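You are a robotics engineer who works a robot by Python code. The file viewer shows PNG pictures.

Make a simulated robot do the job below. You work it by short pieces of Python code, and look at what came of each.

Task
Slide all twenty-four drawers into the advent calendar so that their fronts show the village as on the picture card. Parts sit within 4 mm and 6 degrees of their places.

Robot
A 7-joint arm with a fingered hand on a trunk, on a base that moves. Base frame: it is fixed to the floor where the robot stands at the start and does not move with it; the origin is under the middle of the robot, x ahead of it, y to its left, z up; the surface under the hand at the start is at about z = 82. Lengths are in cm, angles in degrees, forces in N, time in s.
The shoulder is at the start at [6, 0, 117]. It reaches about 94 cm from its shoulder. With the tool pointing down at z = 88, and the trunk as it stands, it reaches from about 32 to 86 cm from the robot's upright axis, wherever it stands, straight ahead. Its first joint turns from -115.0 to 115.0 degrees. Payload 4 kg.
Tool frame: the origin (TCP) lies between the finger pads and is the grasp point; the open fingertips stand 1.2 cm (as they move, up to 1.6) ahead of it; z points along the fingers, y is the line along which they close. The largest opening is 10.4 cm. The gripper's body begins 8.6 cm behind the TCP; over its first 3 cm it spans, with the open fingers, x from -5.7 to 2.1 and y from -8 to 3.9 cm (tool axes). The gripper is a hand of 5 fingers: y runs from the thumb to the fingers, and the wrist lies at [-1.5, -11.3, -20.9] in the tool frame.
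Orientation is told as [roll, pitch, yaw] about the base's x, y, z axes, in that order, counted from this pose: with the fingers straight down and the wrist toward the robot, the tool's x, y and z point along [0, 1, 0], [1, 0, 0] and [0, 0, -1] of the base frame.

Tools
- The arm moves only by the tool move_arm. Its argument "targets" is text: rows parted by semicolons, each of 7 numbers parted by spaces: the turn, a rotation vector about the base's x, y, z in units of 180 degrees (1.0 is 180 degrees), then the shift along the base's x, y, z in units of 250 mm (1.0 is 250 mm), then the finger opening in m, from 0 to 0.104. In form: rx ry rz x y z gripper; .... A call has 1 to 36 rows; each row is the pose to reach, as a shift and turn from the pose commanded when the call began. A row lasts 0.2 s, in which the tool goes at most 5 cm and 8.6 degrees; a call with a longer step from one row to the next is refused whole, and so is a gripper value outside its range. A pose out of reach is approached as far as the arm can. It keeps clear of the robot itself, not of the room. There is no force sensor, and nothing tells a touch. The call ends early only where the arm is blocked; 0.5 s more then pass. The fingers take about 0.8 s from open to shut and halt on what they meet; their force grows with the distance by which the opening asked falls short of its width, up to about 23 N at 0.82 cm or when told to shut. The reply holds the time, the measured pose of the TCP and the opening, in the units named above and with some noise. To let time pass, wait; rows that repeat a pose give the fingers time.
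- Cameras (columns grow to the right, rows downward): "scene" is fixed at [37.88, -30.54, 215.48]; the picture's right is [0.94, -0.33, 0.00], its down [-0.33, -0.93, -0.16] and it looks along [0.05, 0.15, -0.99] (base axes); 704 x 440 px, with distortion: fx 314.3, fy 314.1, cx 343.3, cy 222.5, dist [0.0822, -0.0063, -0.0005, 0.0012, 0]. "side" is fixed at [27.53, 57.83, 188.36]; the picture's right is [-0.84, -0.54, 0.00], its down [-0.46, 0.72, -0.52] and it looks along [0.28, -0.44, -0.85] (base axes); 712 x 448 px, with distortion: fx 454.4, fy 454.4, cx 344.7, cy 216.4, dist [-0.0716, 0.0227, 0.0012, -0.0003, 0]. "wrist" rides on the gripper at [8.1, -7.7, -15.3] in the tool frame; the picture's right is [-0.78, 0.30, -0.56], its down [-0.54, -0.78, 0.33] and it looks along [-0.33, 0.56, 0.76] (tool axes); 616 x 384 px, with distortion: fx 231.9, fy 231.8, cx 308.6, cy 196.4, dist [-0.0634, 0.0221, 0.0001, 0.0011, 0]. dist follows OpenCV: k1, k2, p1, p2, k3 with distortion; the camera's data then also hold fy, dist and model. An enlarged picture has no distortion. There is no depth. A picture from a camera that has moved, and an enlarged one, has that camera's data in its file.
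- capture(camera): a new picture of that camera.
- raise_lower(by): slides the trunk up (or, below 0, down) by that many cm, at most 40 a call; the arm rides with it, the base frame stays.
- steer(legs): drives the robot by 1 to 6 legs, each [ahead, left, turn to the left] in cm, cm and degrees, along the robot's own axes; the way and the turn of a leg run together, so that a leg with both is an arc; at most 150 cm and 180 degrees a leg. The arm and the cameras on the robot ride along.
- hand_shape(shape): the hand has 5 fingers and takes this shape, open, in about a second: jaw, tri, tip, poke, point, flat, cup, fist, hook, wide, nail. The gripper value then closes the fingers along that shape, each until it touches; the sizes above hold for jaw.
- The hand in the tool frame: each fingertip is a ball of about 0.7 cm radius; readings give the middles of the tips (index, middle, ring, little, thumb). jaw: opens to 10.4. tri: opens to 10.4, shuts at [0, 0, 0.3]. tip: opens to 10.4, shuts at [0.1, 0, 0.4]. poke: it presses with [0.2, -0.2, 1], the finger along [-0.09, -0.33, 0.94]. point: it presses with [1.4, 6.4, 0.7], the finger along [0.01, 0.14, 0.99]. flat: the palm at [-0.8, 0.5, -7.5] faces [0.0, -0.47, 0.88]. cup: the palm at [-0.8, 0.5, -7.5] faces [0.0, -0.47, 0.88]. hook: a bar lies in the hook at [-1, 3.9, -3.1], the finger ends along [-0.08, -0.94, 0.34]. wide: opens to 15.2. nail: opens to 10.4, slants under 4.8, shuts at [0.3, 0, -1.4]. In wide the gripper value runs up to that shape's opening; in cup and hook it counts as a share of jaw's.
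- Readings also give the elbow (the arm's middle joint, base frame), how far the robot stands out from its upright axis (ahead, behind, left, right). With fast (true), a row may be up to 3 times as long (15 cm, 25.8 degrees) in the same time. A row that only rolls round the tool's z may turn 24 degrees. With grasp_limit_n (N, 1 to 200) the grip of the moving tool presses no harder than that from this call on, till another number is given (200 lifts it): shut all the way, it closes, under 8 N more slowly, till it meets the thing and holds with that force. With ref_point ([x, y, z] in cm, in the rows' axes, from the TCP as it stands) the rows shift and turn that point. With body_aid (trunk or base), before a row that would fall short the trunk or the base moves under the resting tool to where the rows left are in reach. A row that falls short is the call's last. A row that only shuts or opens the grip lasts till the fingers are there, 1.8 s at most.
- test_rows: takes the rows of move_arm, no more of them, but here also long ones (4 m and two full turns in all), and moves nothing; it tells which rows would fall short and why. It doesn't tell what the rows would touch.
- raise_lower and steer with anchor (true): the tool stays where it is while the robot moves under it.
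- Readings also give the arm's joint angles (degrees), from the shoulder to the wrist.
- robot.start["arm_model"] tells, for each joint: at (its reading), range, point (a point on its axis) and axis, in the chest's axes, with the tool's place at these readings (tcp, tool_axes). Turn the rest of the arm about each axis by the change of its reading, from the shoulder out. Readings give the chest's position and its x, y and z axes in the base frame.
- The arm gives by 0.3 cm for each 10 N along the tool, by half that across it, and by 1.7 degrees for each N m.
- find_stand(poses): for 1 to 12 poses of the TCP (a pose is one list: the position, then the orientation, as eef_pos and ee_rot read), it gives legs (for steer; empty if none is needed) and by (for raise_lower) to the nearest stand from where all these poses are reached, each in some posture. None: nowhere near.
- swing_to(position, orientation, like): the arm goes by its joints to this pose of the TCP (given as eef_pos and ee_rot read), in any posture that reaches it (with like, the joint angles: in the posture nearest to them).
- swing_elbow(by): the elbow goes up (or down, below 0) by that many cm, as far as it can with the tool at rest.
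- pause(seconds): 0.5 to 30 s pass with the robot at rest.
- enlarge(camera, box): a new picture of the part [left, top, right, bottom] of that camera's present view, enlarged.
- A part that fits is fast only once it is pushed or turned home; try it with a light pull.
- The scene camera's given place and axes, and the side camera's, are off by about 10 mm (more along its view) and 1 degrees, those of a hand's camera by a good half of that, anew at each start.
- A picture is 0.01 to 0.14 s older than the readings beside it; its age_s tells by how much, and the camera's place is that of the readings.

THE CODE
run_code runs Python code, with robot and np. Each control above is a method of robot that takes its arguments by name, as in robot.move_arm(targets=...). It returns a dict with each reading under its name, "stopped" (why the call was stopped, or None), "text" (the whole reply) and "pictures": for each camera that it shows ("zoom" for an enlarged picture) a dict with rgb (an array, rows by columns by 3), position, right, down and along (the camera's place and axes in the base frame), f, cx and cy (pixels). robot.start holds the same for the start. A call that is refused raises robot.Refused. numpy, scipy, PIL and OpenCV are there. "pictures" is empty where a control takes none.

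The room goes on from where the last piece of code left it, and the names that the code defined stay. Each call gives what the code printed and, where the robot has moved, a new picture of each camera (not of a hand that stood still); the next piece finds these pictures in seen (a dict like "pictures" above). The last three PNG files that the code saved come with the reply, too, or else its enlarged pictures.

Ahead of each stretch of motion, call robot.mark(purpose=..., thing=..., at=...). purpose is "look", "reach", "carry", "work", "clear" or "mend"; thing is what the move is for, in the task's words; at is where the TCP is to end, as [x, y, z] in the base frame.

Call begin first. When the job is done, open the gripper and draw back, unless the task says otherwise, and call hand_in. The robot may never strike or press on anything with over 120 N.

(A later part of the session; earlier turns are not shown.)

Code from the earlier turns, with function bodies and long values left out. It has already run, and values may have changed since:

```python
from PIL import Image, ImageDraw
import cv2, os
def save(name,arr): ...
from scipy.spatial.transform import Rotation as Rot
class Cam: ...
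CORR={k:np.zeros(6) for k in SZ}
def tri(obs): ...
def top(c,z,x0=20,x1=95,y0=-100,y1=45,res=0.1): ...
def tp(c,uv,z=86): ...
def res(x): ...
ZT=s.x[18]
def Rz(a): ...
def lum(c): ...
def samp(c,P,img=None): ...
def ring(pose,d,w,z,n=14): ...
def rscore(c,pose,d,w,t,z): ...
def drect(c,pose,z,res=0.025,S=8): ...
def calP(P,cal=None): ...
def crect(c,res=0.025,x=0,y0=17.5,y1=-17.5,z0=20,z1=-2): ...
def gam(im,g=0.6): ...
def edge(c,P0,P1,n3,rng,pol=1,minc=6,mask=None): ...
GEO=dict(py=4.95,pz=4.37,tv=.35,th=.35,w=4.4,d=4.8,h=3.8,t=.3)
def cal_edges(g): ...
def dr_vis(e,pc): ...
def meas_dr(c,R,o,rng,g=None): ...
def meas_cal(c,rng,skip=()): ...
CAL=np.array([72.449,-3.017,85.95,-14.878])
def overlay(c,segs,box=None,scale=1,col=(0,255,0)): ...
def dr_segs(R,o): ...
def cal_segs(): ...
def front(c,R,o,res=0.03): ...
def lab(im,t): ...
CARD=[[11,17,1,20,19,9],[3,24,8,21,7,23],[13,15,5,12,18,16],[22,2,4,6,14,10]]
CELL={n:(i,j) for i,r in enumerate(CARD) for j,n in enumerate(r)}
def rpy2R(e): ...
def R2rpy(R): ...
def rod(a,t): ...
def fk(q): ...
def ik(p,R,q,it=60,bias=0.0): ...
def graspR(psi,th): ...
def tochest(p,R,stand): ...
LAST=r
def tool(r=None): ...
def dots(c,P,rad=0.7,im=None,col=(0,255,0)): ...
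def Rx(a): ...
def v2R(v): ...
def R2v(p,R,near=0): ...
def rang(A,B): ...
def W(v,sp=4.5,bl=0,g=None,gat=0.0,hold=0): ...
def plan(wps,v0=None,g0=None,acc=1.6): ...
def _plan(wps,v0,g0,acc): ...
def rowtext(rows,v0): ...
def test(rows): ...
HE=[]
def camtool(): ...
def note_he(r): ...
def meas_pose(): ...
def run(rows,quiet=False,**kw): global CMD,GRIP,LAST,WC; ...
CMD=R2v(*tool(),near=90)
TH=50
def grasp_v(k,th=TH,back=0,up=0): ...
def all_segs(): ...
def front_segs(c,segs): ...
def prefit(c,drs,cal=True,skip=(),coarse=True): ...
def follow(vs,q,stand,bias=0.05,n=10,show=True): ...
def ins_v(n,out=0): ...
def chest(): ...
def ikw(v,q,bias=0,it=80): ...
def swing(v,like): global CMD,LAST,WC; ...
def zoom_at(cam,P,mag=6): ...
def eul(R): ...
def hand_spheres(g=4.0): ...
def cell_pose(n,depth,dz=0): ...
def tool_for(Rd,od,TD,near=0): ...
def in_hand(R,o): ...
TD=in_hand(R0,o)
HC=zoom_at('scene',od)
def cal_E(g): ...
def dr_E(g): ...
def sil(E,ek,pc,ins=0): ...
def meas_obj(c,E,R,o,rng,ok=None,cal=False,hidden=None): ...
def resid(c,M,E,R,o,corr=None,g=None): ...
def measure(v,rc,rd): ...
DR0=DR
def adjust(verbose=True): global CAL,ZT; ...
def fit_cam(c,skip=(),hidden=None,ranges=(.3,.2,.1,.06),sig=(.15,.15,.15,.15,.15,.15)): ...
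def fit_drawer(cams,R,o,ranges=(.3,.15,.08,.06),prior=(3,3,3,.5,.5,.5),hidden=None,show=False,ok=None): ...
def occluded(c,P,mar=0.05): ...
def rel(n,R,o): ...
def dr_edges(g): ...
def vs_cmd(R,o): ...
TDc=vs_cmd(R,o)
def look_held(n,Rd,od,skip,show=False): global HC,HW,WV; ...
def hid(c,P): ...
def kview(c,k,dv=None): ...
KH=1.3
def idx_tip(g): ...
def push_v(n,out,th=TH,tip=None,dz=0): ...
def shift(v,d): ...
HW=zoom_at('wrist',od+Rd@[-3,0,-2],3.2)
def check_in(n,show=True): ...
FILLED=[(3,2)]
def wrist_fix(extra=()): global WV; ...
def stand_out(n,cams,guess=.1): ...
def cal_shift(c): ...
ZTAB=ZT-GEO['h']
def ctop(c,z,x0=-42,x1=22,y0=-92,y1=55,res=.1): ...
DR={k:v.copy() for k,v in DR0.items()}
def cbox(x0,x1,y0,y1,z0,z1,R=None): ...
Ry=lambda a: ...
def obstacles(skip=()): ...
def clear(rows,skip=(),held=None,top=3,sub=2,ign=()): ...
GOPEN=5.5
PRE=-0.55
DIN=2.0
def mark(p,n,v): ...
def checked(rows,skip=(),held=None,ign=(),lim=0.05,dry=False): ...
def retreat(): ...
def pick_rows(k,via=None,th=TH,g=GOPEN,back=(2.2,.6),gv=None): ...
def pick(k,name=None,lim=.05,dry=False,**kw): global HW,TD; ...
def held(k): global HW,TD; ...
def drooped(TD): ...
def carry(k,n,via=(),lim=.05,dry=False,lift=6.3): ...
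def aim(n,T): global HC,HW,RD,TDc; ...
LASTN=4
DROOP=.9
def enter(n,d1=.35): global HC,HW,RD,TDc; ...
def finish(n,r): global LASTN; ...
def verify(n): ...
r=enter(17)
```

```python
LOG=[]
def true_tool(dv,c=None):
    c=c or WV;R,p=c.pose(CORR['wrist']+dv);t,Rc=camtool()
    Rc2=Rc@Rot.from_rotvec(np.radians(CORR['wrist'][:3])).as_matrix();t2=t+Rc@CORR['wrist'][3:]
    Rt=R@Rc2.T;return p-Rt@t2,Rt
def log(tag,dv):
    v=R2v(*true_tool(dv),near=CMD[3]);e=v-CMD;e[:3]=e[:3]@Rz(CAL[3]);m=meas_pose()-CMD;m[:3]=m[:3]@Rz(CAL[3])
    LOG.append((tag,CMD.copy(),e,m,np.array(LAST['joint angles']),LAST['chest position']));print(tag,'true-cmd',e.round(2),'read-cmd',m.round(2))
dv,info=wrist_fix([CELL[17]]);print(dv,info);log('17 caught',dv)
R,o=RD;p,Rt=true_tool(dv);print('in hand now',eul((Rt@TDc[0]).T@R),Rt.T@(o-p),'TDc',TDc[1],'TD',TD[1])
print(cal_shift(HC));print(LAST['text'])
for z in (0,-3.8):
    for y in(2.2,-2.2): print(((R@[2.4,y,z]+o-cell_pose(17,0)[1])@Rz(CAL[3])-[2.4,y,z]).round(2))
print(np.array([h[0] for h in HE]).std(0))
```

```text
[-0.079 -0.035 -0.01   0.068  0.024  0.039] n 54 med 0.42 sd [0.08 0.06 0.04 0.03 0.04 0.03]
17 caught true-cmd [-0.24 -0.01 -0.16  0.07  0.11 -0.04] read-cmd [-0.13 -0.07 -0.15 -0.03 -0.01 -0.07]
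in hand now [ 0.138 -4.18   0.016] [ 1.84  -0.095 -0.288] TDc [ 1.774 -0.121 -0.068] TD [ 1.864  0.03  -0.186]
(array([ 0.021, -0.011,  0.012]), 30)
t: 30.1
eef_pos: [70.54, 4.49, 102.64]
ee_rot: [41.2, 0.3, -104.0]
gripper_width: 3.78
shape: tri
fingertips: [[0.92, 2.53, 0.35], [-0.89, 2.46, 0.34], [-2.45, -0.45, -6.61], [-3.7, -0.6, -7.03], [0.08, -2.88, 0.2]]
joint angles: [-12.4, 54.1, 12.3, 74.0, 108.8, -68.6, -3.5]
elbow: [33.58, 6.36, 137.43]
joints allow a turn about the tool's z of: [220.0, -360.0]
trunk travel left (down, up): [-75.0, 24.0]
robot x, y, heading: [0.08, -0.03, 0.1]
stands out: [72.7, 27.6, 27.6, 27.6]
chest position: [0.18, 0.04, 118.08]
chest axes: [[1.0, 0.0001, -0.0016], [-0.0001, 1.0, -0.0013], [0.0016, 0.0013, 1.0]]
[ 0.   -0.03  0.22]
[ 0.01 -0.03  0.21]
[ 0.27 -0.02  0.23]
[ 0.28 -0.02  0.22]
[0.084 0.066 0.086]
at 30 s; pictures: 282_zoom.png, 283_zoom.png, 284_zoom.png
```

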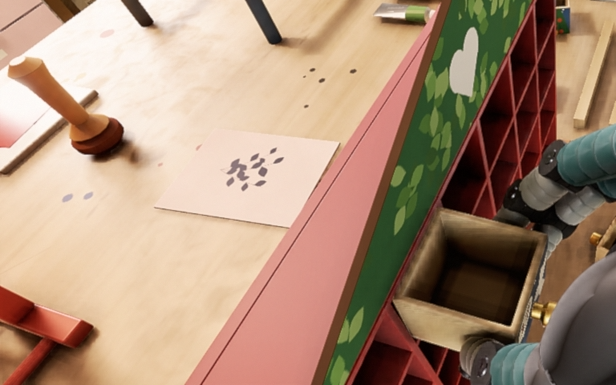

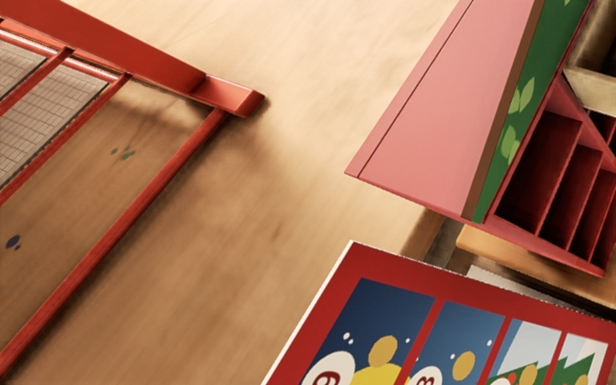

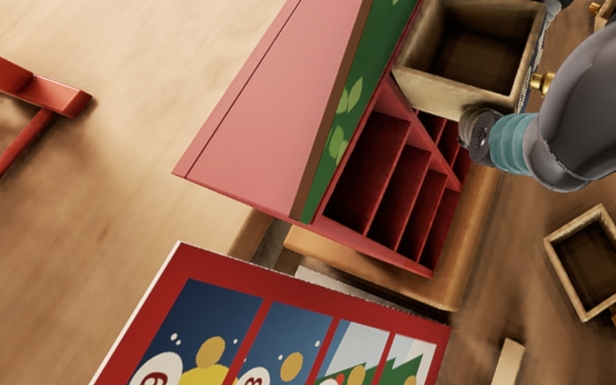

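```python
def lean_pose(n,D,al,be,dy,dz):
    "drawer tilted (back up by al, turned right by be), its lower left edge at the mouth's corner plus (dy right, dz up), D deep"
    i,j=CELL[n];Rd=Rz(CAL[3]-be)@Ry(-al)
    c=calP([0,(2.5-j)*GEO['py']+(GEO['py']-GEO['tv'])/2-dy,GEO['th']+(3-i)*GEO['pz']+dz])
    return Rd,c-Rd@np.array([GEO['d']/2-D,GEO['w']/2,-GEO['h']])
def corners(n,R,o):
    "back corners (depth, right of left wall or left of right wall, above sill or under roof): LL, LR, UL, UR"
    i,j=CELL[n];hw=(GEO['py']-GEO['tv'])/2;out=[]
    for z in(-GEO['h'],0):
        for sy in(1,-1):
            q=(R@[GEO['d']/2,sy*GEO['w']/2,z]+o-CAL[:3])@Rz(CAL[3])-[0,(2.5-j)*GEO['py'],GEO['th']+(3-i)*GEO['pz']]
            out.append([q[0],hw-sy*q[1],q[2] if z else GEO['pz']-GEO['th']-q[2]])
    return np.array(out)
def look_in(n,Rd,od,tag):
    global HW,HC,RD
    dv,info=wrist_fix([CELL[n]]);log(tag,dv)
    HW=zoom_at('wrist',od-[0,0,1.5],4.4);HC=zoom_at('scene',od)
    R,o,info=fit_drawer([(HW,dv),(HC,None)],Rd,od,hidden=hid);r=rel(n,R,o);print('in',r.round(2),info,corners(n,R,o).round(2).tolist());RD=(R,o)
    save('b.png',cv2.resize(gam(HW.rgb,.8),None,fx=1.3,fy=1.3,interpolation=cv2.INTER_CUBIC));return r
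Rc=Rz(CAL[3]);TDc=(Rt.T@R,Rt.T@(o-p+Rc@[-.05,0,-.05]))
mark('mend',17,tool_for(*lean_pose(17,2,0,0,.05,0),TDc))
P=[(.18,4,0,.06,.2),(.2,4,0,.05,-.07),(.7,3,0,.05,-.05)]
vs=[tool_for(*lean_pose(17,*x),TDc) for x in P];print([((v-CMD)[:3]@Rc).round(2) for v in vs])
run(plan([W(vs[0],sp=.25,bl=.05),W(vs[1],sp=.2,bl=.05),W(vs[2],sp=.3)]))
r=look_in(17,*lean_pose(17,*P[-1]),'17 in')
```

```text
[array([-0.29,  0.01, -0.16]), array([-0.27,  0.02, -0.43]), array([ 0.27,  0.02, -0.32])]
t 31.4 rows 5 pose [ 70.98   4.49 102.35 -13.9   49.7    0.1 ] err [ 0.03  0.01 -0.12  0.1  -0.29 -0.14] grip 3.8 q [-12  55  13  72 109 -69  -5]
17 in true-cmd [-0.02 -0.04 -0.11  0.19 -0.18 -0.02] read-cmd [ 0.02  0.02 -0.12  0.1  -0.29 -0.14]
in [ 0.69 -0.04 -0.05  0.13 -3.   -0.02] wrist:7/0.06 scene:10/0.57 sd [0.32 0.38 0.3  0.01 0.01 0.02] [[0.79, 0.08, -0.0], [0.79, 0.01, -0.01], [0.59, 0.09, 0.09], [0.59, -0.0, 0.1]]
at 31 s; pictures: scene, wrist, side, b.png
```

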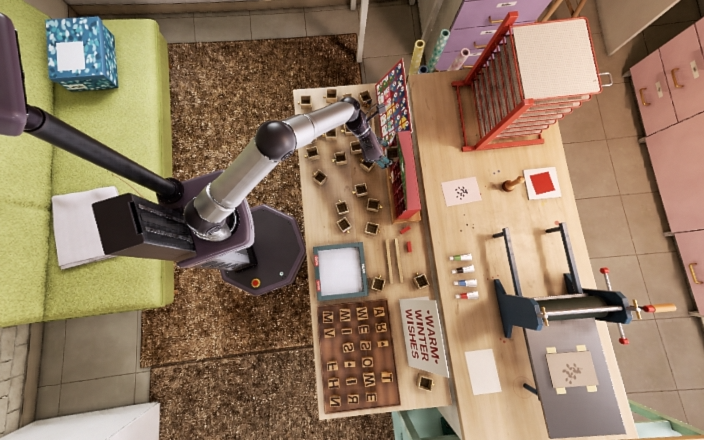

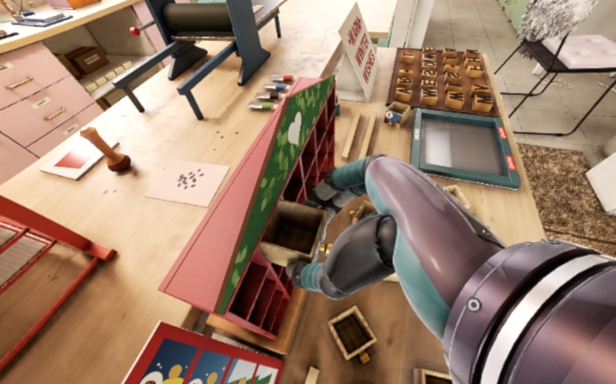

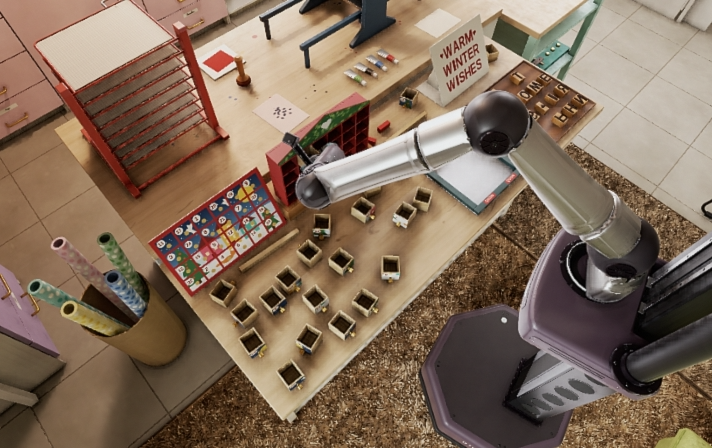

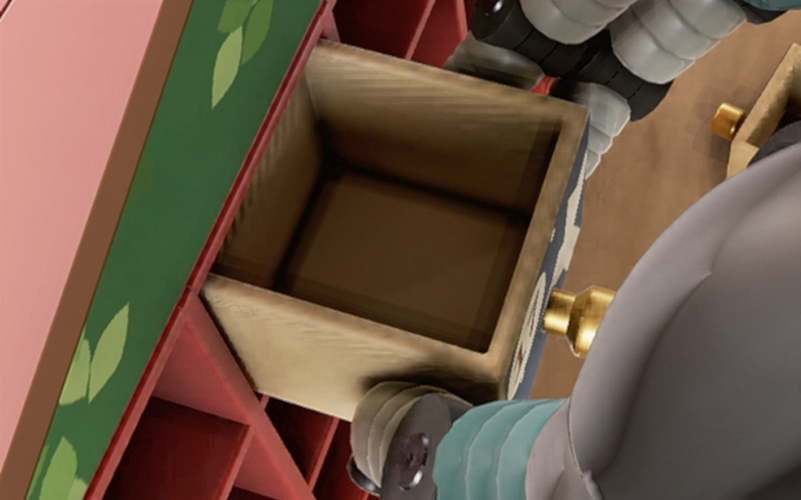

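```python
def release_push(n,pre_rows=()):
    global LASTN
    vin=pre_rows[-1][0] if len(pre_rows) else CMD.copy();out=GEO['d']-DIN
    run(list(pre_rows)+[(vin,GOPEN)],quiet=True)
    mark('work',n,push_v(n,-.2))
    p0=push_v(n,out+1.2,dz=-.2);b=shift(vin,[-5.2,0,-.3]);b[3:]=(vin[3:]+p0[3:])/2
    rows=plan([W(b,sp=2.2,bl=1.8),W(p0,sp=1.7,bl=.8),W(push_v(n,out+.3,dz=-.2),sp=1.,bl=.2),W(push_v(n,-.2),sp=.9)])
    run(rows);FILLED.append(CELL[n]);LASTN=n
    return verify(n)
def finish(n):
    T=vs_cmd(*RD);vin=tool_for(*lean_pose(n,DIN,1.0,0,.045,.02),T)
    mark('carry',n,vin)
    return release_push(n,plan([W(vin,sp=.7)]))
finish(17)
```

```text
t 35.5 rows 10 pose [ 72.04   7.95 101.2  -14.2   50.3   -0.  ] err [ 0.01  0.06  0.01 -0.06  0.3  -0.  ] grip 5.56 q [-16  60  13  65 111 -72  -6]
stands out 17 [('wrist', 0.06, 5), ('scene', 0.05, 5), ('side', 0.02, 5)] calendar [ 0.01 -0.   -0.02]
at 36 s; pictures: scene, wrist, side, c.png
```

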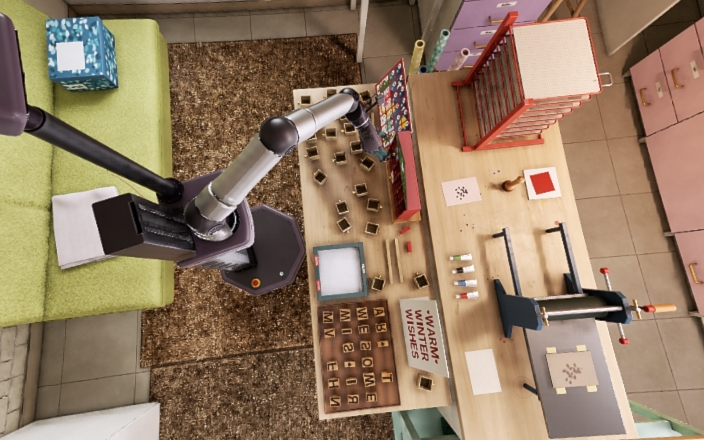

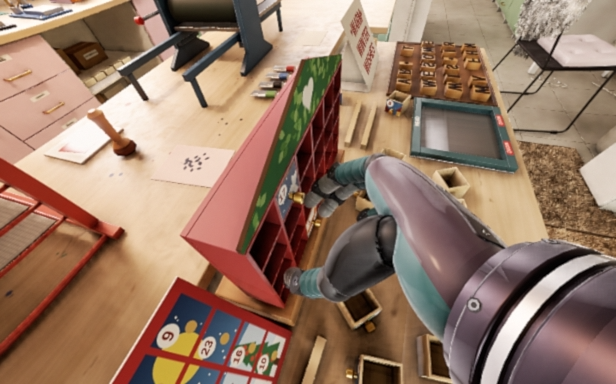

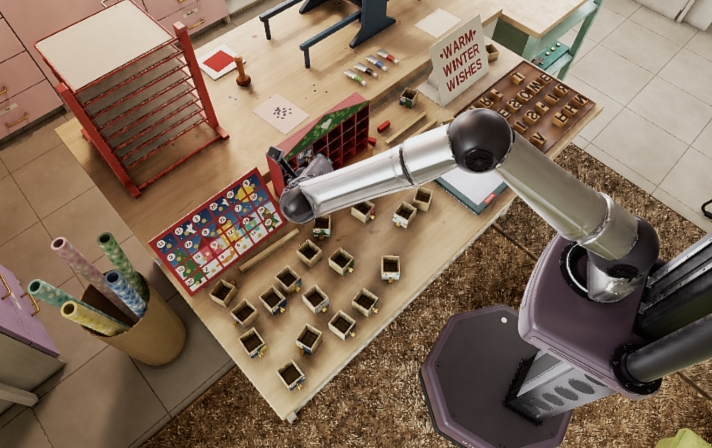

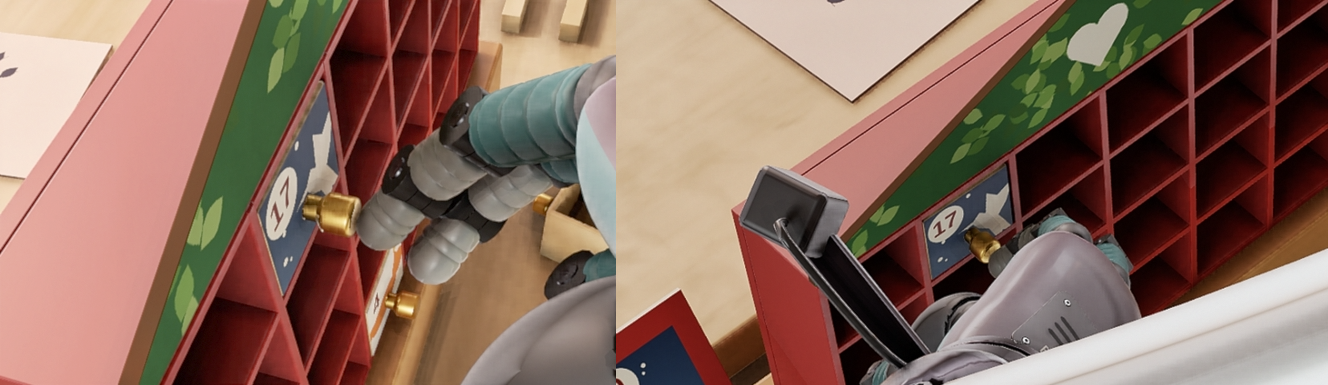

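```python
AL,BE=5,4;PUSH=-.3
def release_push(n,pre_rows=()):
    global LASTN
    vin=pre_rows[-1][0] if len(pre_rows) else CMD.copy();out=GEO['d']-DIN
    run(list(pre_rows)+[(vin,GOPEN)],quiet=True)
    mark('work',n,push_v(n,PUSH))
    p0=push_v(n,out+1.2,dz=-.2);b=shift(vin,[-5.2,0,-.3]);b[3:]=(vin[3:]+p0[3:])/2
    rows=plan([W(b,sp=2.2,bl=1.8),W(p0,sp=1.7,bl=.8),W(push_v(n,out+.3,dz=-.2),sp=1.,bl=.2),W(push_v(n,PUSH),sp=.9)])
    run(rows);FILLED.append(CELL[n]);LASTN=n
    return verify(n)
def carry(k,n,via=(),lim=.05,dry=False,lift=6.3):
    T=drooped(TD);vp=tool_for(*lean_pose(n,-.5,AL,BE,.2,.24),T);vb=tool_for(*lean_pose(n,-4,AL,BE,.2,1.),T)
    up=CMD.copy();up[2]+=lift
    rows=plan(([W(up,sp=2.6,bl=2.0)] if lift else [])+list(via)+[W(vb,bl=3),W(vp,sp=2)]);checked(rows,[k],TD,lim=lim,dry=dry,ign=['plinth'] if CELL[n][0]==3 else [])
    if dry: return rows
    mark('carry',n,tool_for(*cell_pose(n,DIN),T));run(rows);DR.pop(k)
    return aim(n,T)
def aim(n,T):
    global TDc,HW,HC,RD
    p,Rt=tool();Rd,od=Rt@T[0],Rt@T[1]+p
    dv,info=wrist_fix([CELL[n]]);print('cam',dv.round(2),info);log('%d pre'%n,dv)
    HW=zoom_at('wrist',od-[0,0,1.5],4.4);HC=zoom_at('scene',od)
    R,o,info=fit_drawer([(HW,dv)],Rd,od,hidden=hid);r1=rel(n,R,o);print('wrist',r1.round(2),info)
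    R,o,info=fit_drawer([(HW,dv),(HC,None)],R,o,ranges=(.15,.08,.06),hidden=hid);r2=rel(n,R,o);print('both ',r2.round(2),info,'lead corner',corners(n,R,o)[0].round(2))
    TDc=vs_cmd(R,o);RD=(R,o);save('a.png',np.hstack([overlay(HW,dr_segs(R,o)),cv2.resize(gam(front(HW,R,o),.8),(428,385))]))
    if abs(r1-r2)[:3].max()>.09: raise RuntimeError('cameras disagree')
def enter(n):
    P=[(-.12,AL,BE,.2,.2),(.16,AL,BE,.2,.2),(.25,AL,BE,-.06,-.07),(.95,3.5,2.5,-.02,-.04)]
    vs=[tool_for(*lean_pose(n,*x),TDc) for x in P]
    run(plan([W(vs[0],sp=.35,bl=.1),W(vs[1],sp=.3,bl=.04),W(vs[2],sp=.25,bl=.04),W(vs[3],sp=.4)]),quiet=True)
    r=look_in(n,*lean_pose(n,*P[-1]),'%d in'%n)
    if corners(n,*RD)[:,0].min()<.2: raise RuntimeError('not in')
pick('6');carry('6',6)
```

```text
rows 12 clear [('table', (0.85, 11, 29)), ('22', (2.06, 11, 55)), ('22kn', (3.99, 11, 56)), ('13kn', (4.49, 11, 2))] | every row is in reach
t 39.8 rows 14 pose [ 44.24  11.8   84.38 -58.9   50.    -0.  ] err [ 0.22  0.01  0.11 -0.02  0.   -0.  ] grip 3.96 q [-26  72  16  80 139 -84  46]
held [ 0.1  0.2 -0.5] [-0.2   0.04  0.02] wrist:18/0.32 sd [0.17 0.16 0.16 0.01 0.01 0.02] [[0.96, 2.69, 0.4], [-0.91, 2.72, 0.38]] [0.05, -2.74, 0.3]
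rows 12 clear [('cal', (0.48, 11, 'held')), ('15', (1.88, 8, 'held')), ('D', (1.99, 10, 'held')), ('table', (2.0, 0, 28))] | every row is in reach
t 42.7 rows 12 pose [ 67.64  -4.19  89.74 -17.6   44.1   -0.1 ] err [0.31 0.15 0.08 0.04 0.24 0.01] grip 3.94 q [-12  65   2  82  99 -56  20]
cam [-0.06 -0.04 -0.15  0.17 -0.01 -0.04] n 56 med 0.30 sd [0.05 0.05 0.04 0.02 0.02 0.01]
6 pre true-cmd [0.15 0.21 0.09 0.08 0.2  0.06] read-cmd [0.27 0.22 0.08 0.04 0.24 0.01]
wrist [-0.52  0.28  0.34 -0.48 -6.23 -2.83] wrist:18/0.18 sd [0.17 0.16 0.15 0.01 0.01 0.02]
both  [-0.51  0.27  0.32 -0.49 -6.27 -2.81] wrist:18/0.31 scene:13/0.51 sd [0.17 0.2  0.16 0.01 0.01 0.01] lead corner [-0.19 -0.19  0.35]
at 43 s; pictures: scene, wrist, side, a.png
```

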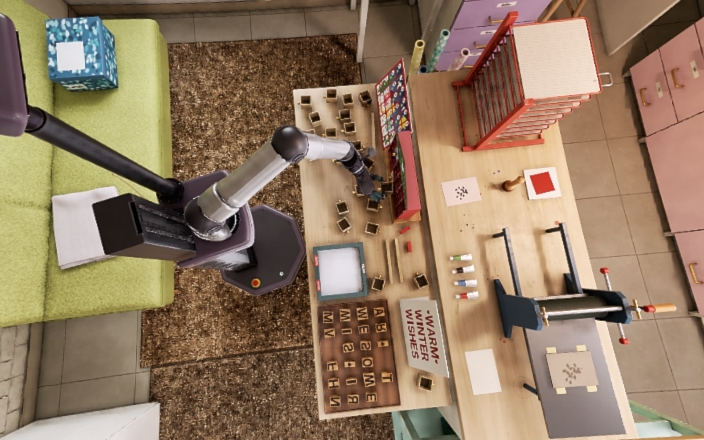

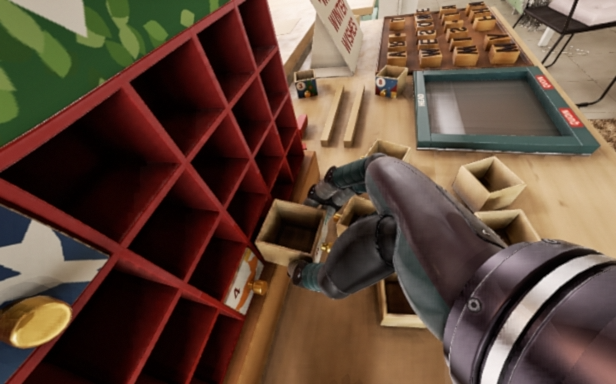

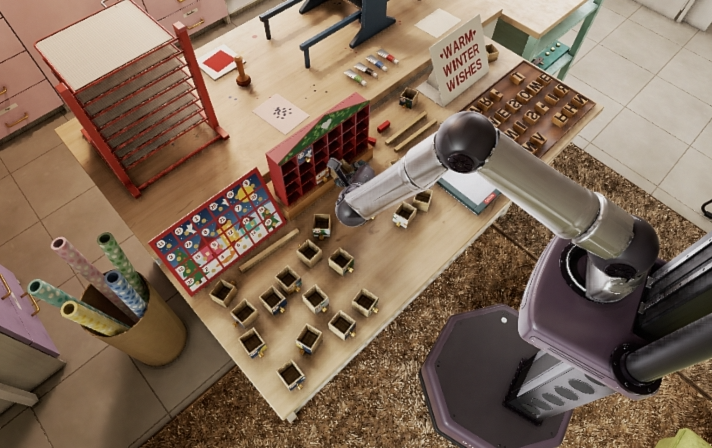

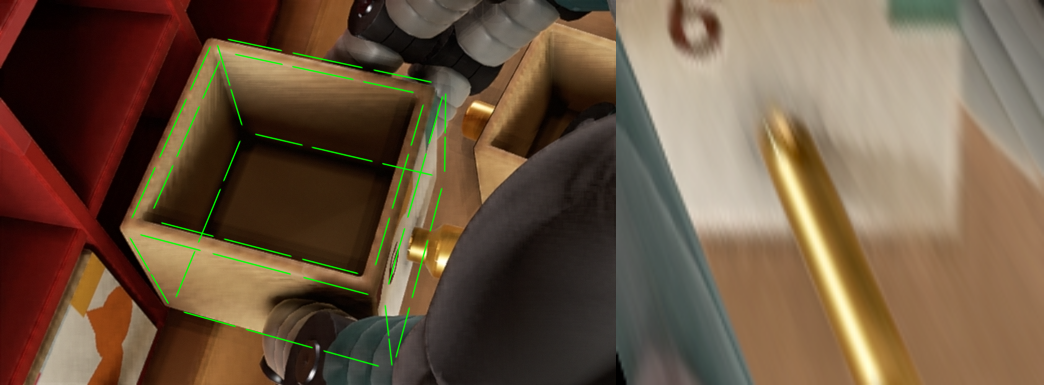

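```python
def held(k):
    global TD,HW
    R0,o0=Rz(DR[k][2]),np.r_[DR[k][:2],ZT];HW=zoom_at('wrist',o0-[0,0,1.5],4.4)
    R,o,info=fit_drawer([(HW,None)],R0,o0)
    p,Rt=true_tool(np.zeros(6),HW);TD=(Rt.T@R,Rt.T@(o-p))
    print('held',eul(R0.T@R).round(1),((o-o0)@R0).round(2),'TD',TD[1].round(2),info,LAST['fingertips'][:2],LAST['fingertips'][4])
    save('a.png',overlay(HW,dr_segs(R,o)))
    if not 3.5<LAST['gripper_width']<4.3: raise RuntimeError('odd grip')
def enter(n):
    D0=corners(n,*RD)[0,0]
    P=[(max(-.12,D0+.05),AL,BE,.2,.2),(.16,AL,BE,.2,.2),(.25,AL,BE,-.06,-.07),(.95,3.5,2.5,-.02,-.04)]
    vs=[tool_for(*lean_pose(n,*x),TDc) for x in P]
    run(plan([W(vs[0],sp=.3,bl=.06),W(vs[1],sp=.3,bl=.04),W(vs[2],sp=.25,bl=.04),W(vs[3],sp=.4)]),quiet=True)
    r=look_in(n,*lean_pose(n,*P[-1]),'%d in'%n)
    if corners(n,*RD)[:,0].min()<.2: raise RuntimeError('not in')
enter(6);finish(6)
```

```text
6 in true-cmd [ 0.12  0.11  0.09  0.12  0.24 -0.15] read-cmd [ 0.09  0.08  0.16  0.09  0.17 -0.24]
in [ 0.63 -0.08 -0.08  0.01 -2.5  -3.5 ] wrist:9/0.16 scene:12/0.42 sd [0.32 0.2  0.23 0.01 0.01 0.02] [[0.85, 0.13, -0.04], [0.58, -0.04, -0.04], [0.69, 0.12, 0.12], [0.42, -0.03, 0.12]]
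t 49.5 rows 10 pose [ 69.71  -1.62  88.3  -14.4   50.    -0.2 ] err [-0.02  0.03  0.03 -0.26  0.   -0.2 ] grip 5.52 q [-11  68   5  74 103 -57   8]
stands out 6 [('wrist', -0.01, 5), ('scene', -0.02, 5), ('side', -0.03, 5)] calendar [ 0.   -0.01 -0.03]
at 50 s; pictures: scene, wrist, side, b.png, c.png
```

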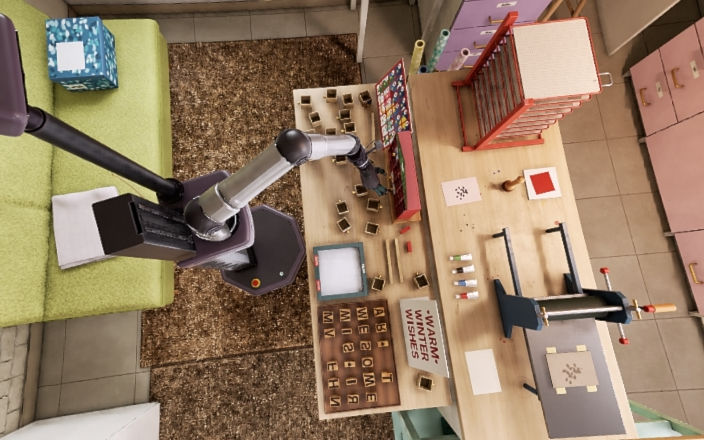

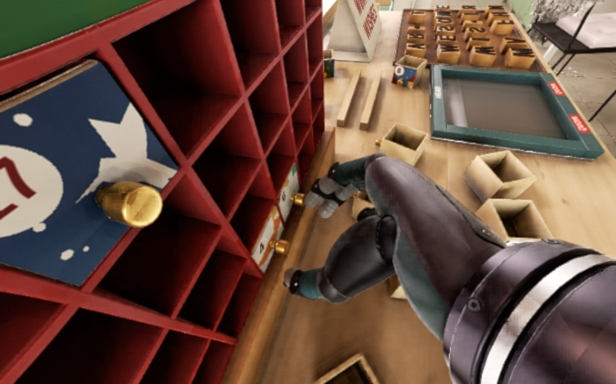

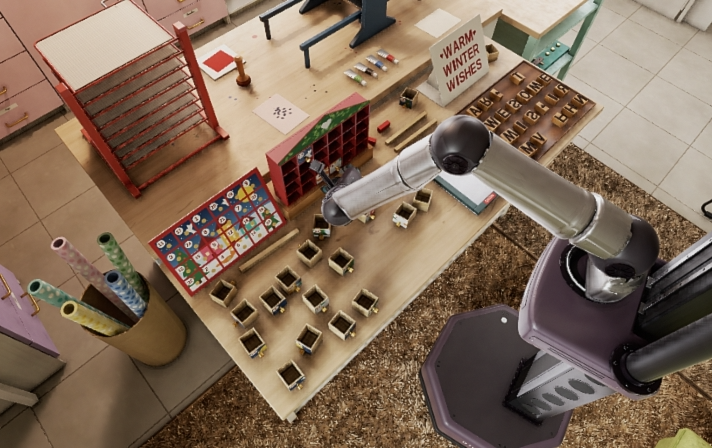

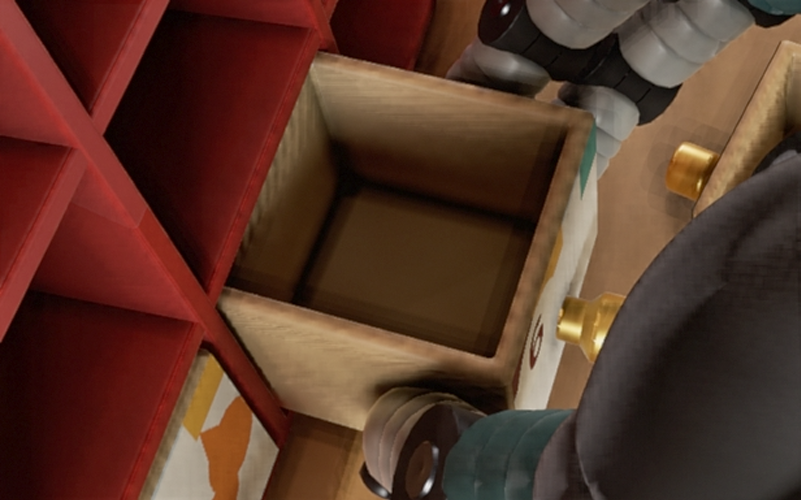

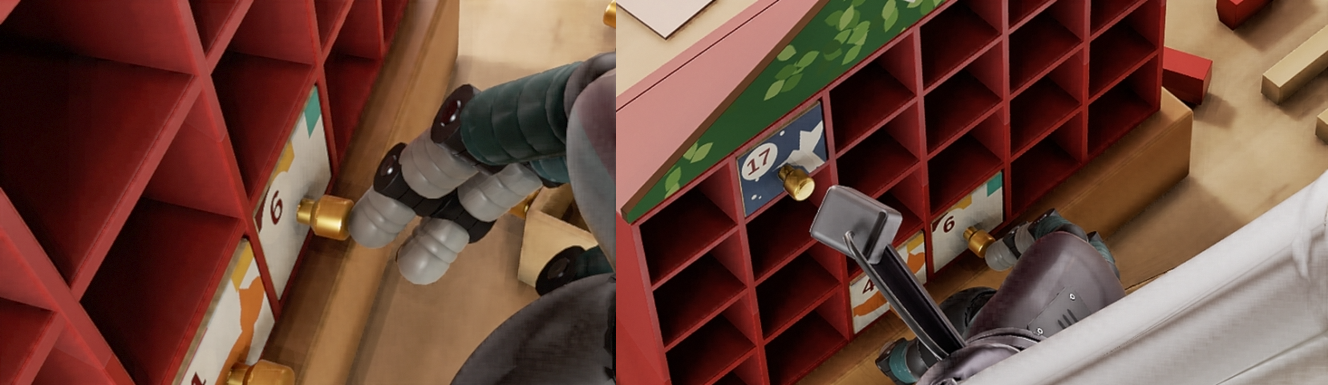

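```python
def carry(k,n,via=(),lim=.05,dry=False,lift=6.3):
    T=drooped(TD);vp=tool_for(*lean_pose(n,-.6,AL,BE,.2,.25),T);vb=tool_for(*lean_pose(n,-4,AL,BE,.2,1.),T)
    up=CMD.copy();up[2]+=lift
    rows=plan(([W(up,sp=2.6,bl=2.0)] if lift else [])+list(via)+[W(vb,bl=3),W(vp,sp=2)]);checked(rows,[k],TD,lim=lim,dry=dry,ign=['plinth'] if CELL[n][0]==3 else [])
    if dry: return rows
    mark('carry',n,tool_for(*cell_pose(n,DIN),T));run(rows);DR.pop(k)
    return aim(n,T)
def with_dv(c,dv,fn):
    CORR['tmp']=CORR['wrist']+dv;c.name='tmp'
    try: return fn()
    finally: c.name='wrist'
def aim(n,T):
    global TDc,HW,HC,RD
    dv,info=wrist_fix([CELL[n]]);print('cam',dv.round(2),info);log('%d pre'%n,dv)
    p,Rt=true_tool(dv);Rd,od=Rt@T[0],Rt@T[1]+p
    HW=zoom_at('wrist',od-[0,0,1.5],4.4);HC=zoom_at('scene',od)
    R,o,info=fit_drawer([(HW,dv)],Rd,od,hidden=hid);r1=rel(n,R,o);print('wrist',r1.round(2),info,'slip',eul(Rd.T@R).round(1),((o-od)@Rd).round(2))
    R,o,info=fit_drawer([(HW,dv),(HC,None)],R,o,ranges=(.15,.08,.06),hidden=hid);r2=rel(n,R,o);print('both ',r2.round(2),info,'lead corner',corners(n,R,o)[0].round(2))
    TDc=vs_cmd(R,o);RD=(R,o);save('a.png',with_dv(HW,dv,lambda:np.hstack([overlay(HW,dr_segs(R,o)),cv2.resize(gam(front(HW,R,o),.8),(428,385))])))
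    if abs(r1-r2)[:3].max()>.09: raise RuntimeError('cameras disagree')
pick('2');carry('2',2);enter(2);finish(2)
```

```text
rows 16 clear [('table', (0.85, 15, 29)), ('15', (2.39, 15, 5)), ('15kn', (2.67, 15, 4)), ('D', (3.54, 0, 30))] | every row is in reach
t 54.5 rows 18 pose [ 49.33  -3.83  84.52 -91.8   49.9    0.1 ] err [ 0.03 -0.17  0.25  0.33 -0.1   0.1 ] grip 3.98 q [ -3  77  14  65 146 -92  44]
held [-0.1  0.7 -0.9] [-0.05  0.03  0.08] TD [ 1.79  0.05 -0.03] wrist:18/0.29 sd [0.17 0.18 0.17 0.01 0.01 0.02] [[0.92, 2.58, 0.43], [-0.87, 2.65, 0.46]] [-0.01, -2.71, 0.29]
rows 15 clear [('cal', (0.58, 14, 'held')), ('10', (1.57, 13, 'held')), ('15', (2.02, 8, 'held')), ('F', (2.04, 1, 'held'))] | every row is in reach
t 58.0 rows 15 pose [ 69.35   5.05  89.65 -17.    43.3   -0.1 ] err [-0.1  -0.1  -0.07 -0.04  0.07  0.02] grip 3.81 q [-16  70  10  71 101 -67  17]
cam [-0.05 -0.05 -0.04 -0.03  0.04  0.05] n 65 med 0.40 sd [0.05 0.05 0.05 0.02 0.02 0.01]
2 pre true-cmd [-0.11 -0.11  0.    0.03  0.17  0.1 ] read-cmd [-0.07 -0.12 -0.07 -0.04  0.07  0.02]
wrist [-0.98 -0.17  0.2   0.73 -5.28 -4.35] wrist:18/0.31 sd [0.17 0.17 0.16 0.01 0.01 0.02] slip [ 0.6 -0.5 -0.4] [0.03 0.04 0.03]
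both  [-0.97 -0.18  0.18  0.71 -5.29 -4.33] wrist:18/0.24 scene:13/0.52 sd [0.16 0.17 0.15 0.01 0.01 0.01] lead corner [-0.63  0.22  0.25]
2 in true-cmd [-0.12 -0.02 -0.02 -0.06 -0.14 -0.17] read-cmd [-0.    0.02 -0.07 -0.14 -0.25 -0.12]
in [ 0.71  0.02 -0.06 -0.07 -3.39 -2.79] wrist:10/0.28 scene:8/0.49 sd [0.32 0.22 0.26 0.01 0.01 0.02] [[0.93, 0.03, -0.01], [0.72, 0.06, -0.01], [0.71, 0.02, 0.1], [0.49, 0.08, 0.1]]
t 64.7 rows 10 pose [ 72.13   7.82  88.26 -14.3   50.1   -0.4 ] err [ 0.   -0.05 -0.01 -0.16  0.1  -0.4 ] grip 5.45 q [-15  75  14  59 104 -69   2]
stands out 2 [('wrist', -0.0, 5), ('scene', -0.05, 5), ('side', -0.02, 5)] calendar [ 0.01 -0.   -0.03]
at 65 s; pictures: scene, wrist, side, a.png, b.png, c.png
```

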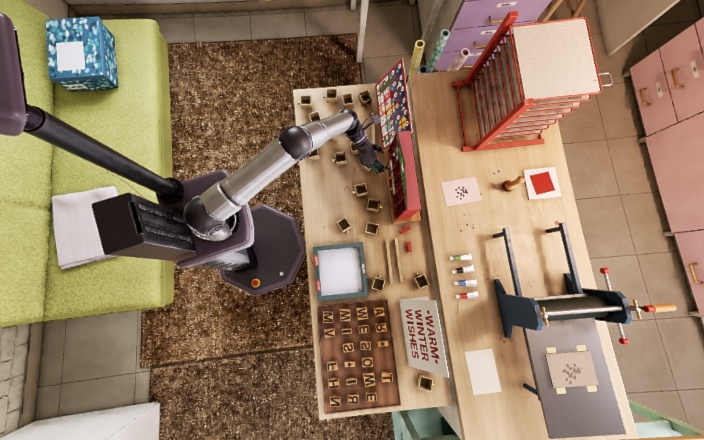

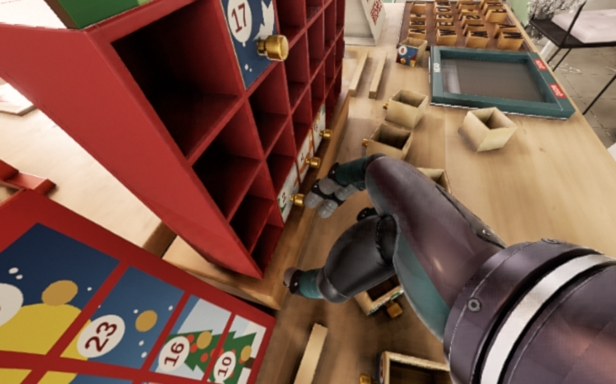

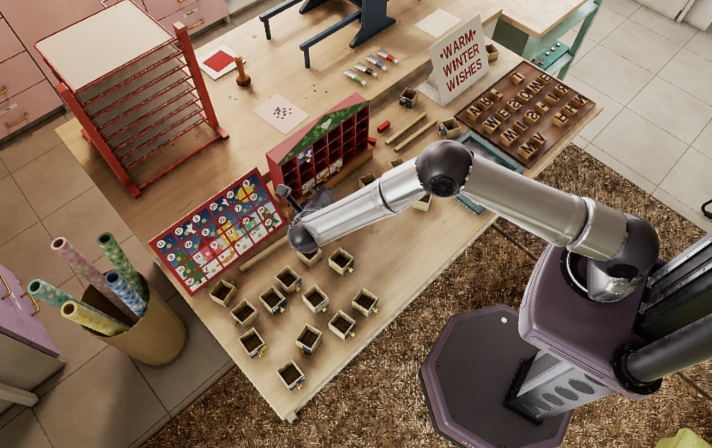

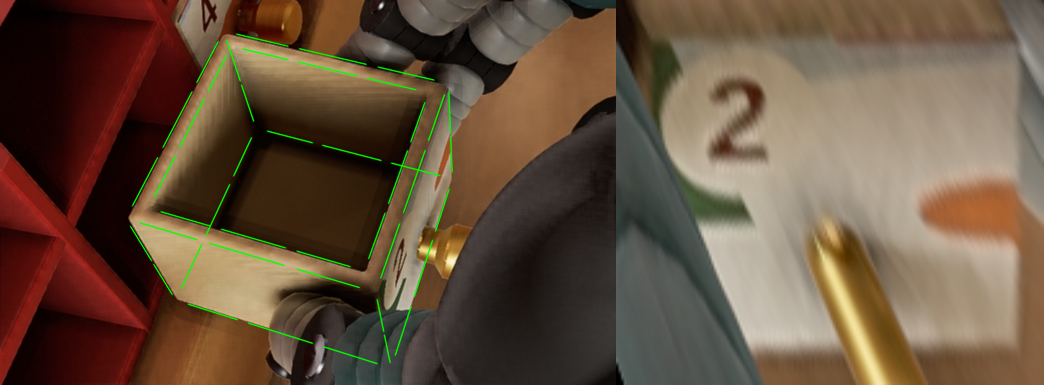

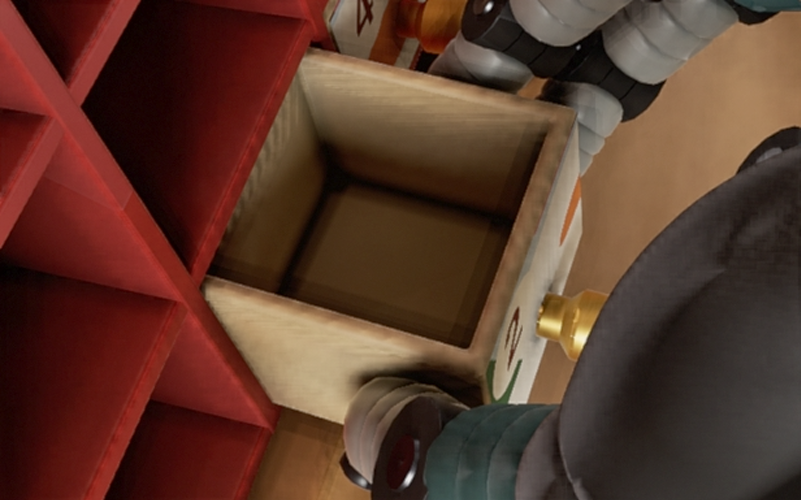

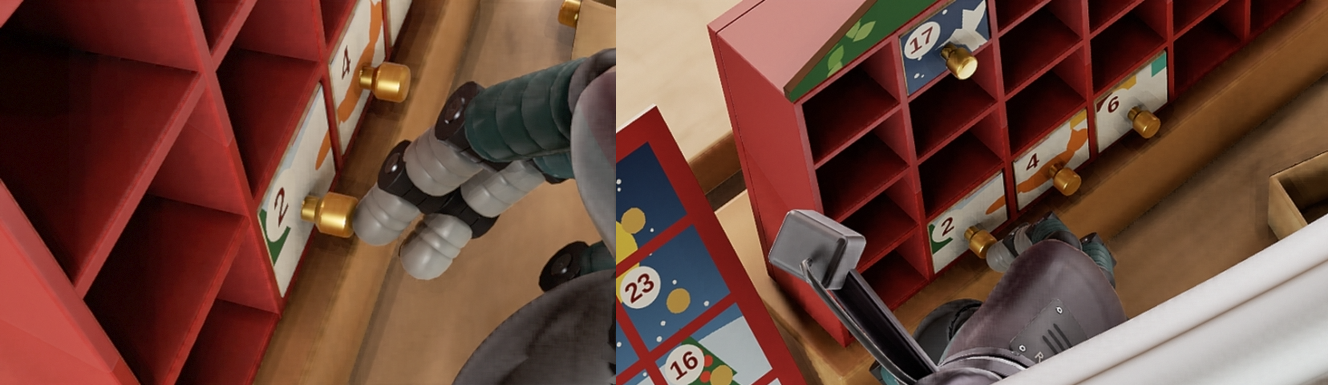

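```python
def peek(ks,name='d.png'):
    ims=[]
    for k in ks:
        R=Rz(DR[k][2]);o=np.r_[DR[k][:2],ZT];row=[]
        for cam in('wrist','scene','side'):
            try:
                c=zoom_at(cam,o+R@[-2.4,0,-1.9],6);v=c.pose()[1]-o;s_=-(v@R[:,0])/np.linalg.norm(v)
                row.append(lab(gam(front(c,R,o),.8),'%s %.2f'%(k,s_)))
            except Exception as e: row.append(np.zeros((150,166,3),np.uint8))
        ims.append(np.vstack(row))
    save(name,np.hstack(ims))
peek(['C','D','E','F','B'])
d=np.array(Image.open('d.png'))
pick('15');carry('15',15);enter(15);finish(15)
save('b.png',d)
```

```text
rows 9 clear [('table', (0.85, 8, 29)), ('D', (2.14, 8, 16)), ('10', (3.07, 0, 29)), ('cal', (4.77, 0, 16))] | every row is in reach
t 68.3 rows 11 pose [58.1  -0.28 84.4  -5.5  50.2   0.1 ] err [ 0.07  0.07  0.13 -0.04  0.2   0.1 ] grip 3.87 q [-12  65   6 101  81 -54  35]
held [ 0.2  0.3 -0.4] [ 0.06  0.11 -0.01] TD [ 1.88  0.02 -0.08] wrist:18/0.21 sd [0.17 0.24 0.17 0.01 0.01 0.02] [[0.79, 2.65, 0.38], [-0.95, 2.6, 0.41]] [0.01, -2.85, 0.34]
rows 8 clear [('cal', (0.58, 7, 'held')), ('table', (2.12, 0, 28)), ('D', (2.4, 0, 'held')), ('k2', (2.76, 7, 'held'))] | every row is in reach
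t 70.5 rows 8 pose [ 69.56   5.22  94.04 -17.9   44.1   -0.4 ] err [ 0.16  0.07  0.09  0.02  0.04 -0.27] grip 3.74 q [-15  66  11  72 103 -70  12]
cam [-0.19  0.05 -0.08  0.12 -0.05 -0.01] n 71 med 0.22 sd [0.05 0.05 0.04 0.02 0.02 0.01]
15 pre true-cmd [ 0.11  0.04  0.07  0.13  0.06 -0.16] read-cmd [ 0.13  0.1   0.09  0.02  0.04 -0.27]
wrist [-0.77 -0.01  0.25 -0.44 -4.84 -3.49] wrist:18/0.25 sd [0.18 0.16 0.16 0.01 0.01 0.02] slip [-0.2  0.1  0.4] [0.04 0.03 0.03]
both  [-0.76 -0.03  0.22 -0.46 -4.88 -3.47] wrist:18/0.30 scene:15/0.57 sd [0.17 0.18 0.15 0.01 0.01 0.01] lead corner [-0.46  0.1   0.25]
15 in true-cmd [-0.05  0.04  0.14  0.14 -0.05  0.09] read-cmd [-0.07  0.05  0.2   0.12 -0.14 -0.02]
in [ 0.68  0.07  0.17  0.11 -5.95 -1.65] wrist:11/0.62 scene:8/0.22 sd [0.4  0.34 0.29 0.01 0.01 0.02] [[0.94, -0.02, 0.22], [0.81, 0.11, 0.22], [0.54, -0.02, -0.12], [0.42, 0.12, -0.11]]
t 77.1 rows 10 pose [ 72.12   7.87  92.58 -14.2   50.1   -0.1 ] err [-0.01  0.    0.   -0.06  0.1  -0.1 ] grip 5.56 q [-15  69  14  63 106 -70   0]
stands out 15 [('wrist', -0.0, 5), ('scene', -0.06, 4), ('side', -0.05, 5)] calendar [ 0.01 -0.01 -0.04]
at 77 s; pictures: scene, wrist, side, a.png, c.png, b.png
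```

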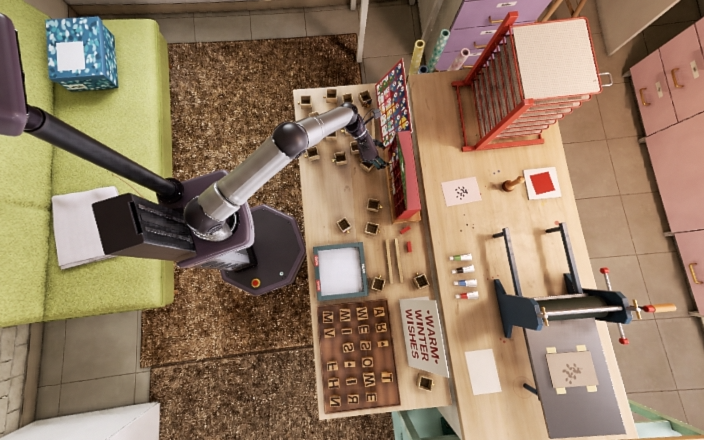

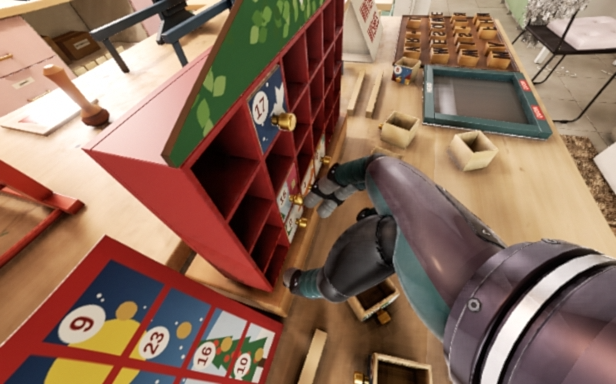

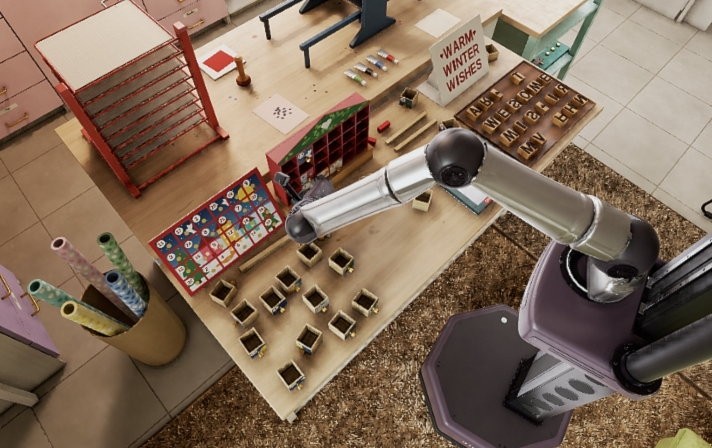

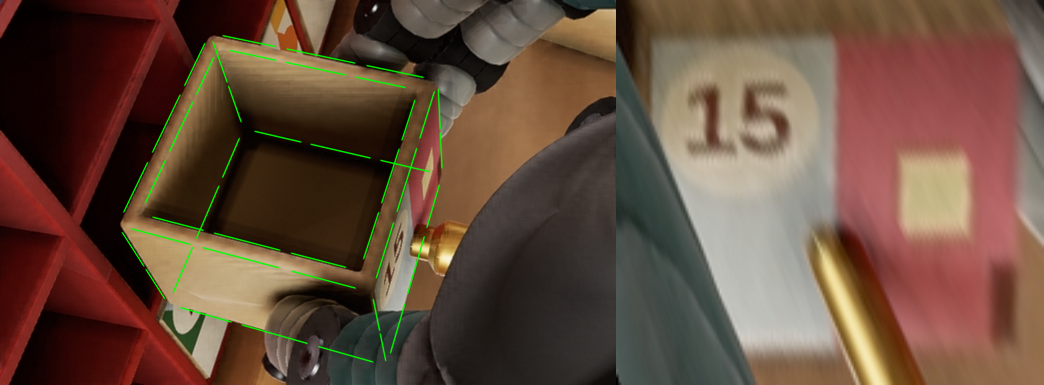

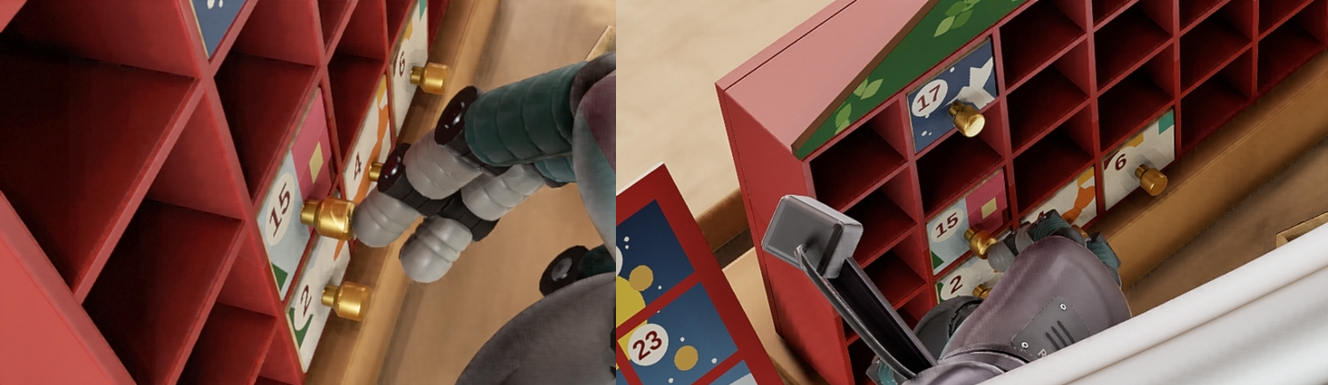

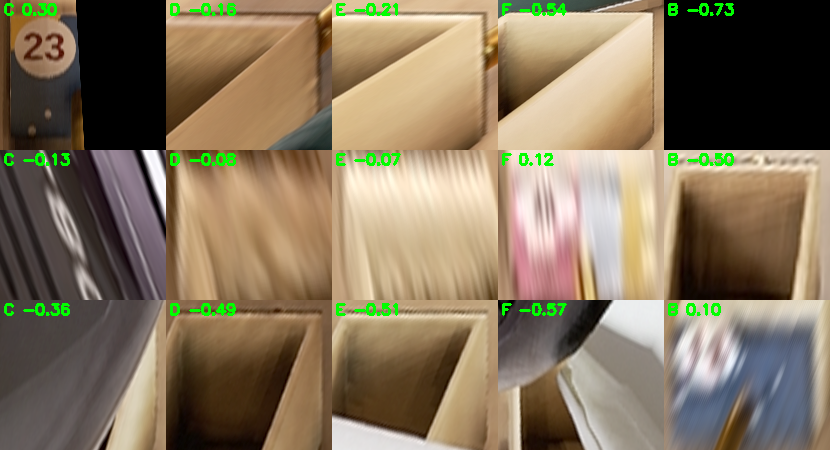

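```python
DR['23']=DR.pop('C');DR['5']=DR.pop('F')
AL,BE=6.5,5
def enter(n):
    D0=corners(n,*RD)[0,0]
    P=[(max(-.12,D0+.05),AL,BE,.2,.2),(.16,AL,BE,.19,.19),(.27,AL,BE,-.08,-.11),(.6,AL-.8,BE-.5,-.07,-.1),(1.05,3.5,2.5,-.02,-.05)]
    vs=[tool_for(*lean_pose(n,*x),TDc) for x in P]
    run(plan([W(vs[0],sp=.35,bl=.06),W(vs[1],sp=.3,bl=.04),W(vs[2],sp=.25,bl=.04),W(vs[3],sp=.35,bl=.1),W(vs[4],sp=.9)]),quiet=True)
    r=look_in(n,*lean_pose(n,*P[-1]),'%d in'%n)
    if corners(n,*RD)[:,0].min()<.2: raise RuntimeError('not in')
def sim(rows,q=None,stand=None,every=2,bias=.03):
    q=np.array(LAST['joint angles'],float) if q is None else q
    if stand is None: x,y,h=LAST['robot x, y, heading'];stand=[x,y,h,LAST['chest position'][2]+1.1]
    out=[]
    for i,(v,g) in enumerate(rows):
        q,e,ps=ik(*tochest(v[:3],v2R(v),stand),q,30,bias);out.append(q)
        if every and (i%every==0 or i==len(rows)-1): print(i,v.round(0),q.round(),'%.1f'%e)
    return q
rows=pick('5',dry=True);sim(rows)
```

```text
rows 21 clear [('table', (0.85, 20, 29)), ('E', (1.71, 20, 36)), ('frame', (1.73, 20, 57)), ('D', (4.89, 9, 29))] | every row is in reach
0 [ 71.   8.  93. -14.  50.   0.] [-15.  69.  15.  65. 105. -70.   2.] 0.0
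2 [66.  7. 93. -6. 50.  0.] [-14.  61.  14.  83.  97. -63.  10.] 0.0
4 [64.  4. 92.  9. 50.  0.] [-10.  54.   9. 100.  77. -49.  19.] 0.0
6 [61.  1. 92. 24. 50.  0.] [ -3.  50.   6. 112.  46. -41.  34.] 0.0
8 [59. -2. 92. 39. 50.  0.] [ 12.  49.   8. 118.  11. -39.  44.] 0.0
10 [56. -5. 92. 54. 50.  0.] [ 30.  50.  13. 118. -23. -36.  50.] 0.0
12 [54. -9. 92. 69. 50.  0.] [ 48.  53.  21. 113. -63. -30.  62.] 0.0
14 [ 51. -12.  92.  84.  50.   0.] [  53.   55.   19.  105. -103.  -36.   86.] 0.0
16 [ 49. -15.  92.  99.  50.   0.] [  48.   57.    8.   95. -118.  -54.   91.] 0.0
18 [ 48. -14.  88. 103.  50.   0.] [  44.   62.    2.   92. -115.  -58.   86.] 0.0
20 [ 48. -14.  85. 103.  50.   0.] [  41.   66.   -1.   91. -111.  -59.   82.] 0.0
21 [ 48. -14.  84. 103.  50.   0.] [  40.   67.   -3.   90. -109.  -59.   81.] 0.0
at 77 s; pictures: scene, wrist, side
```

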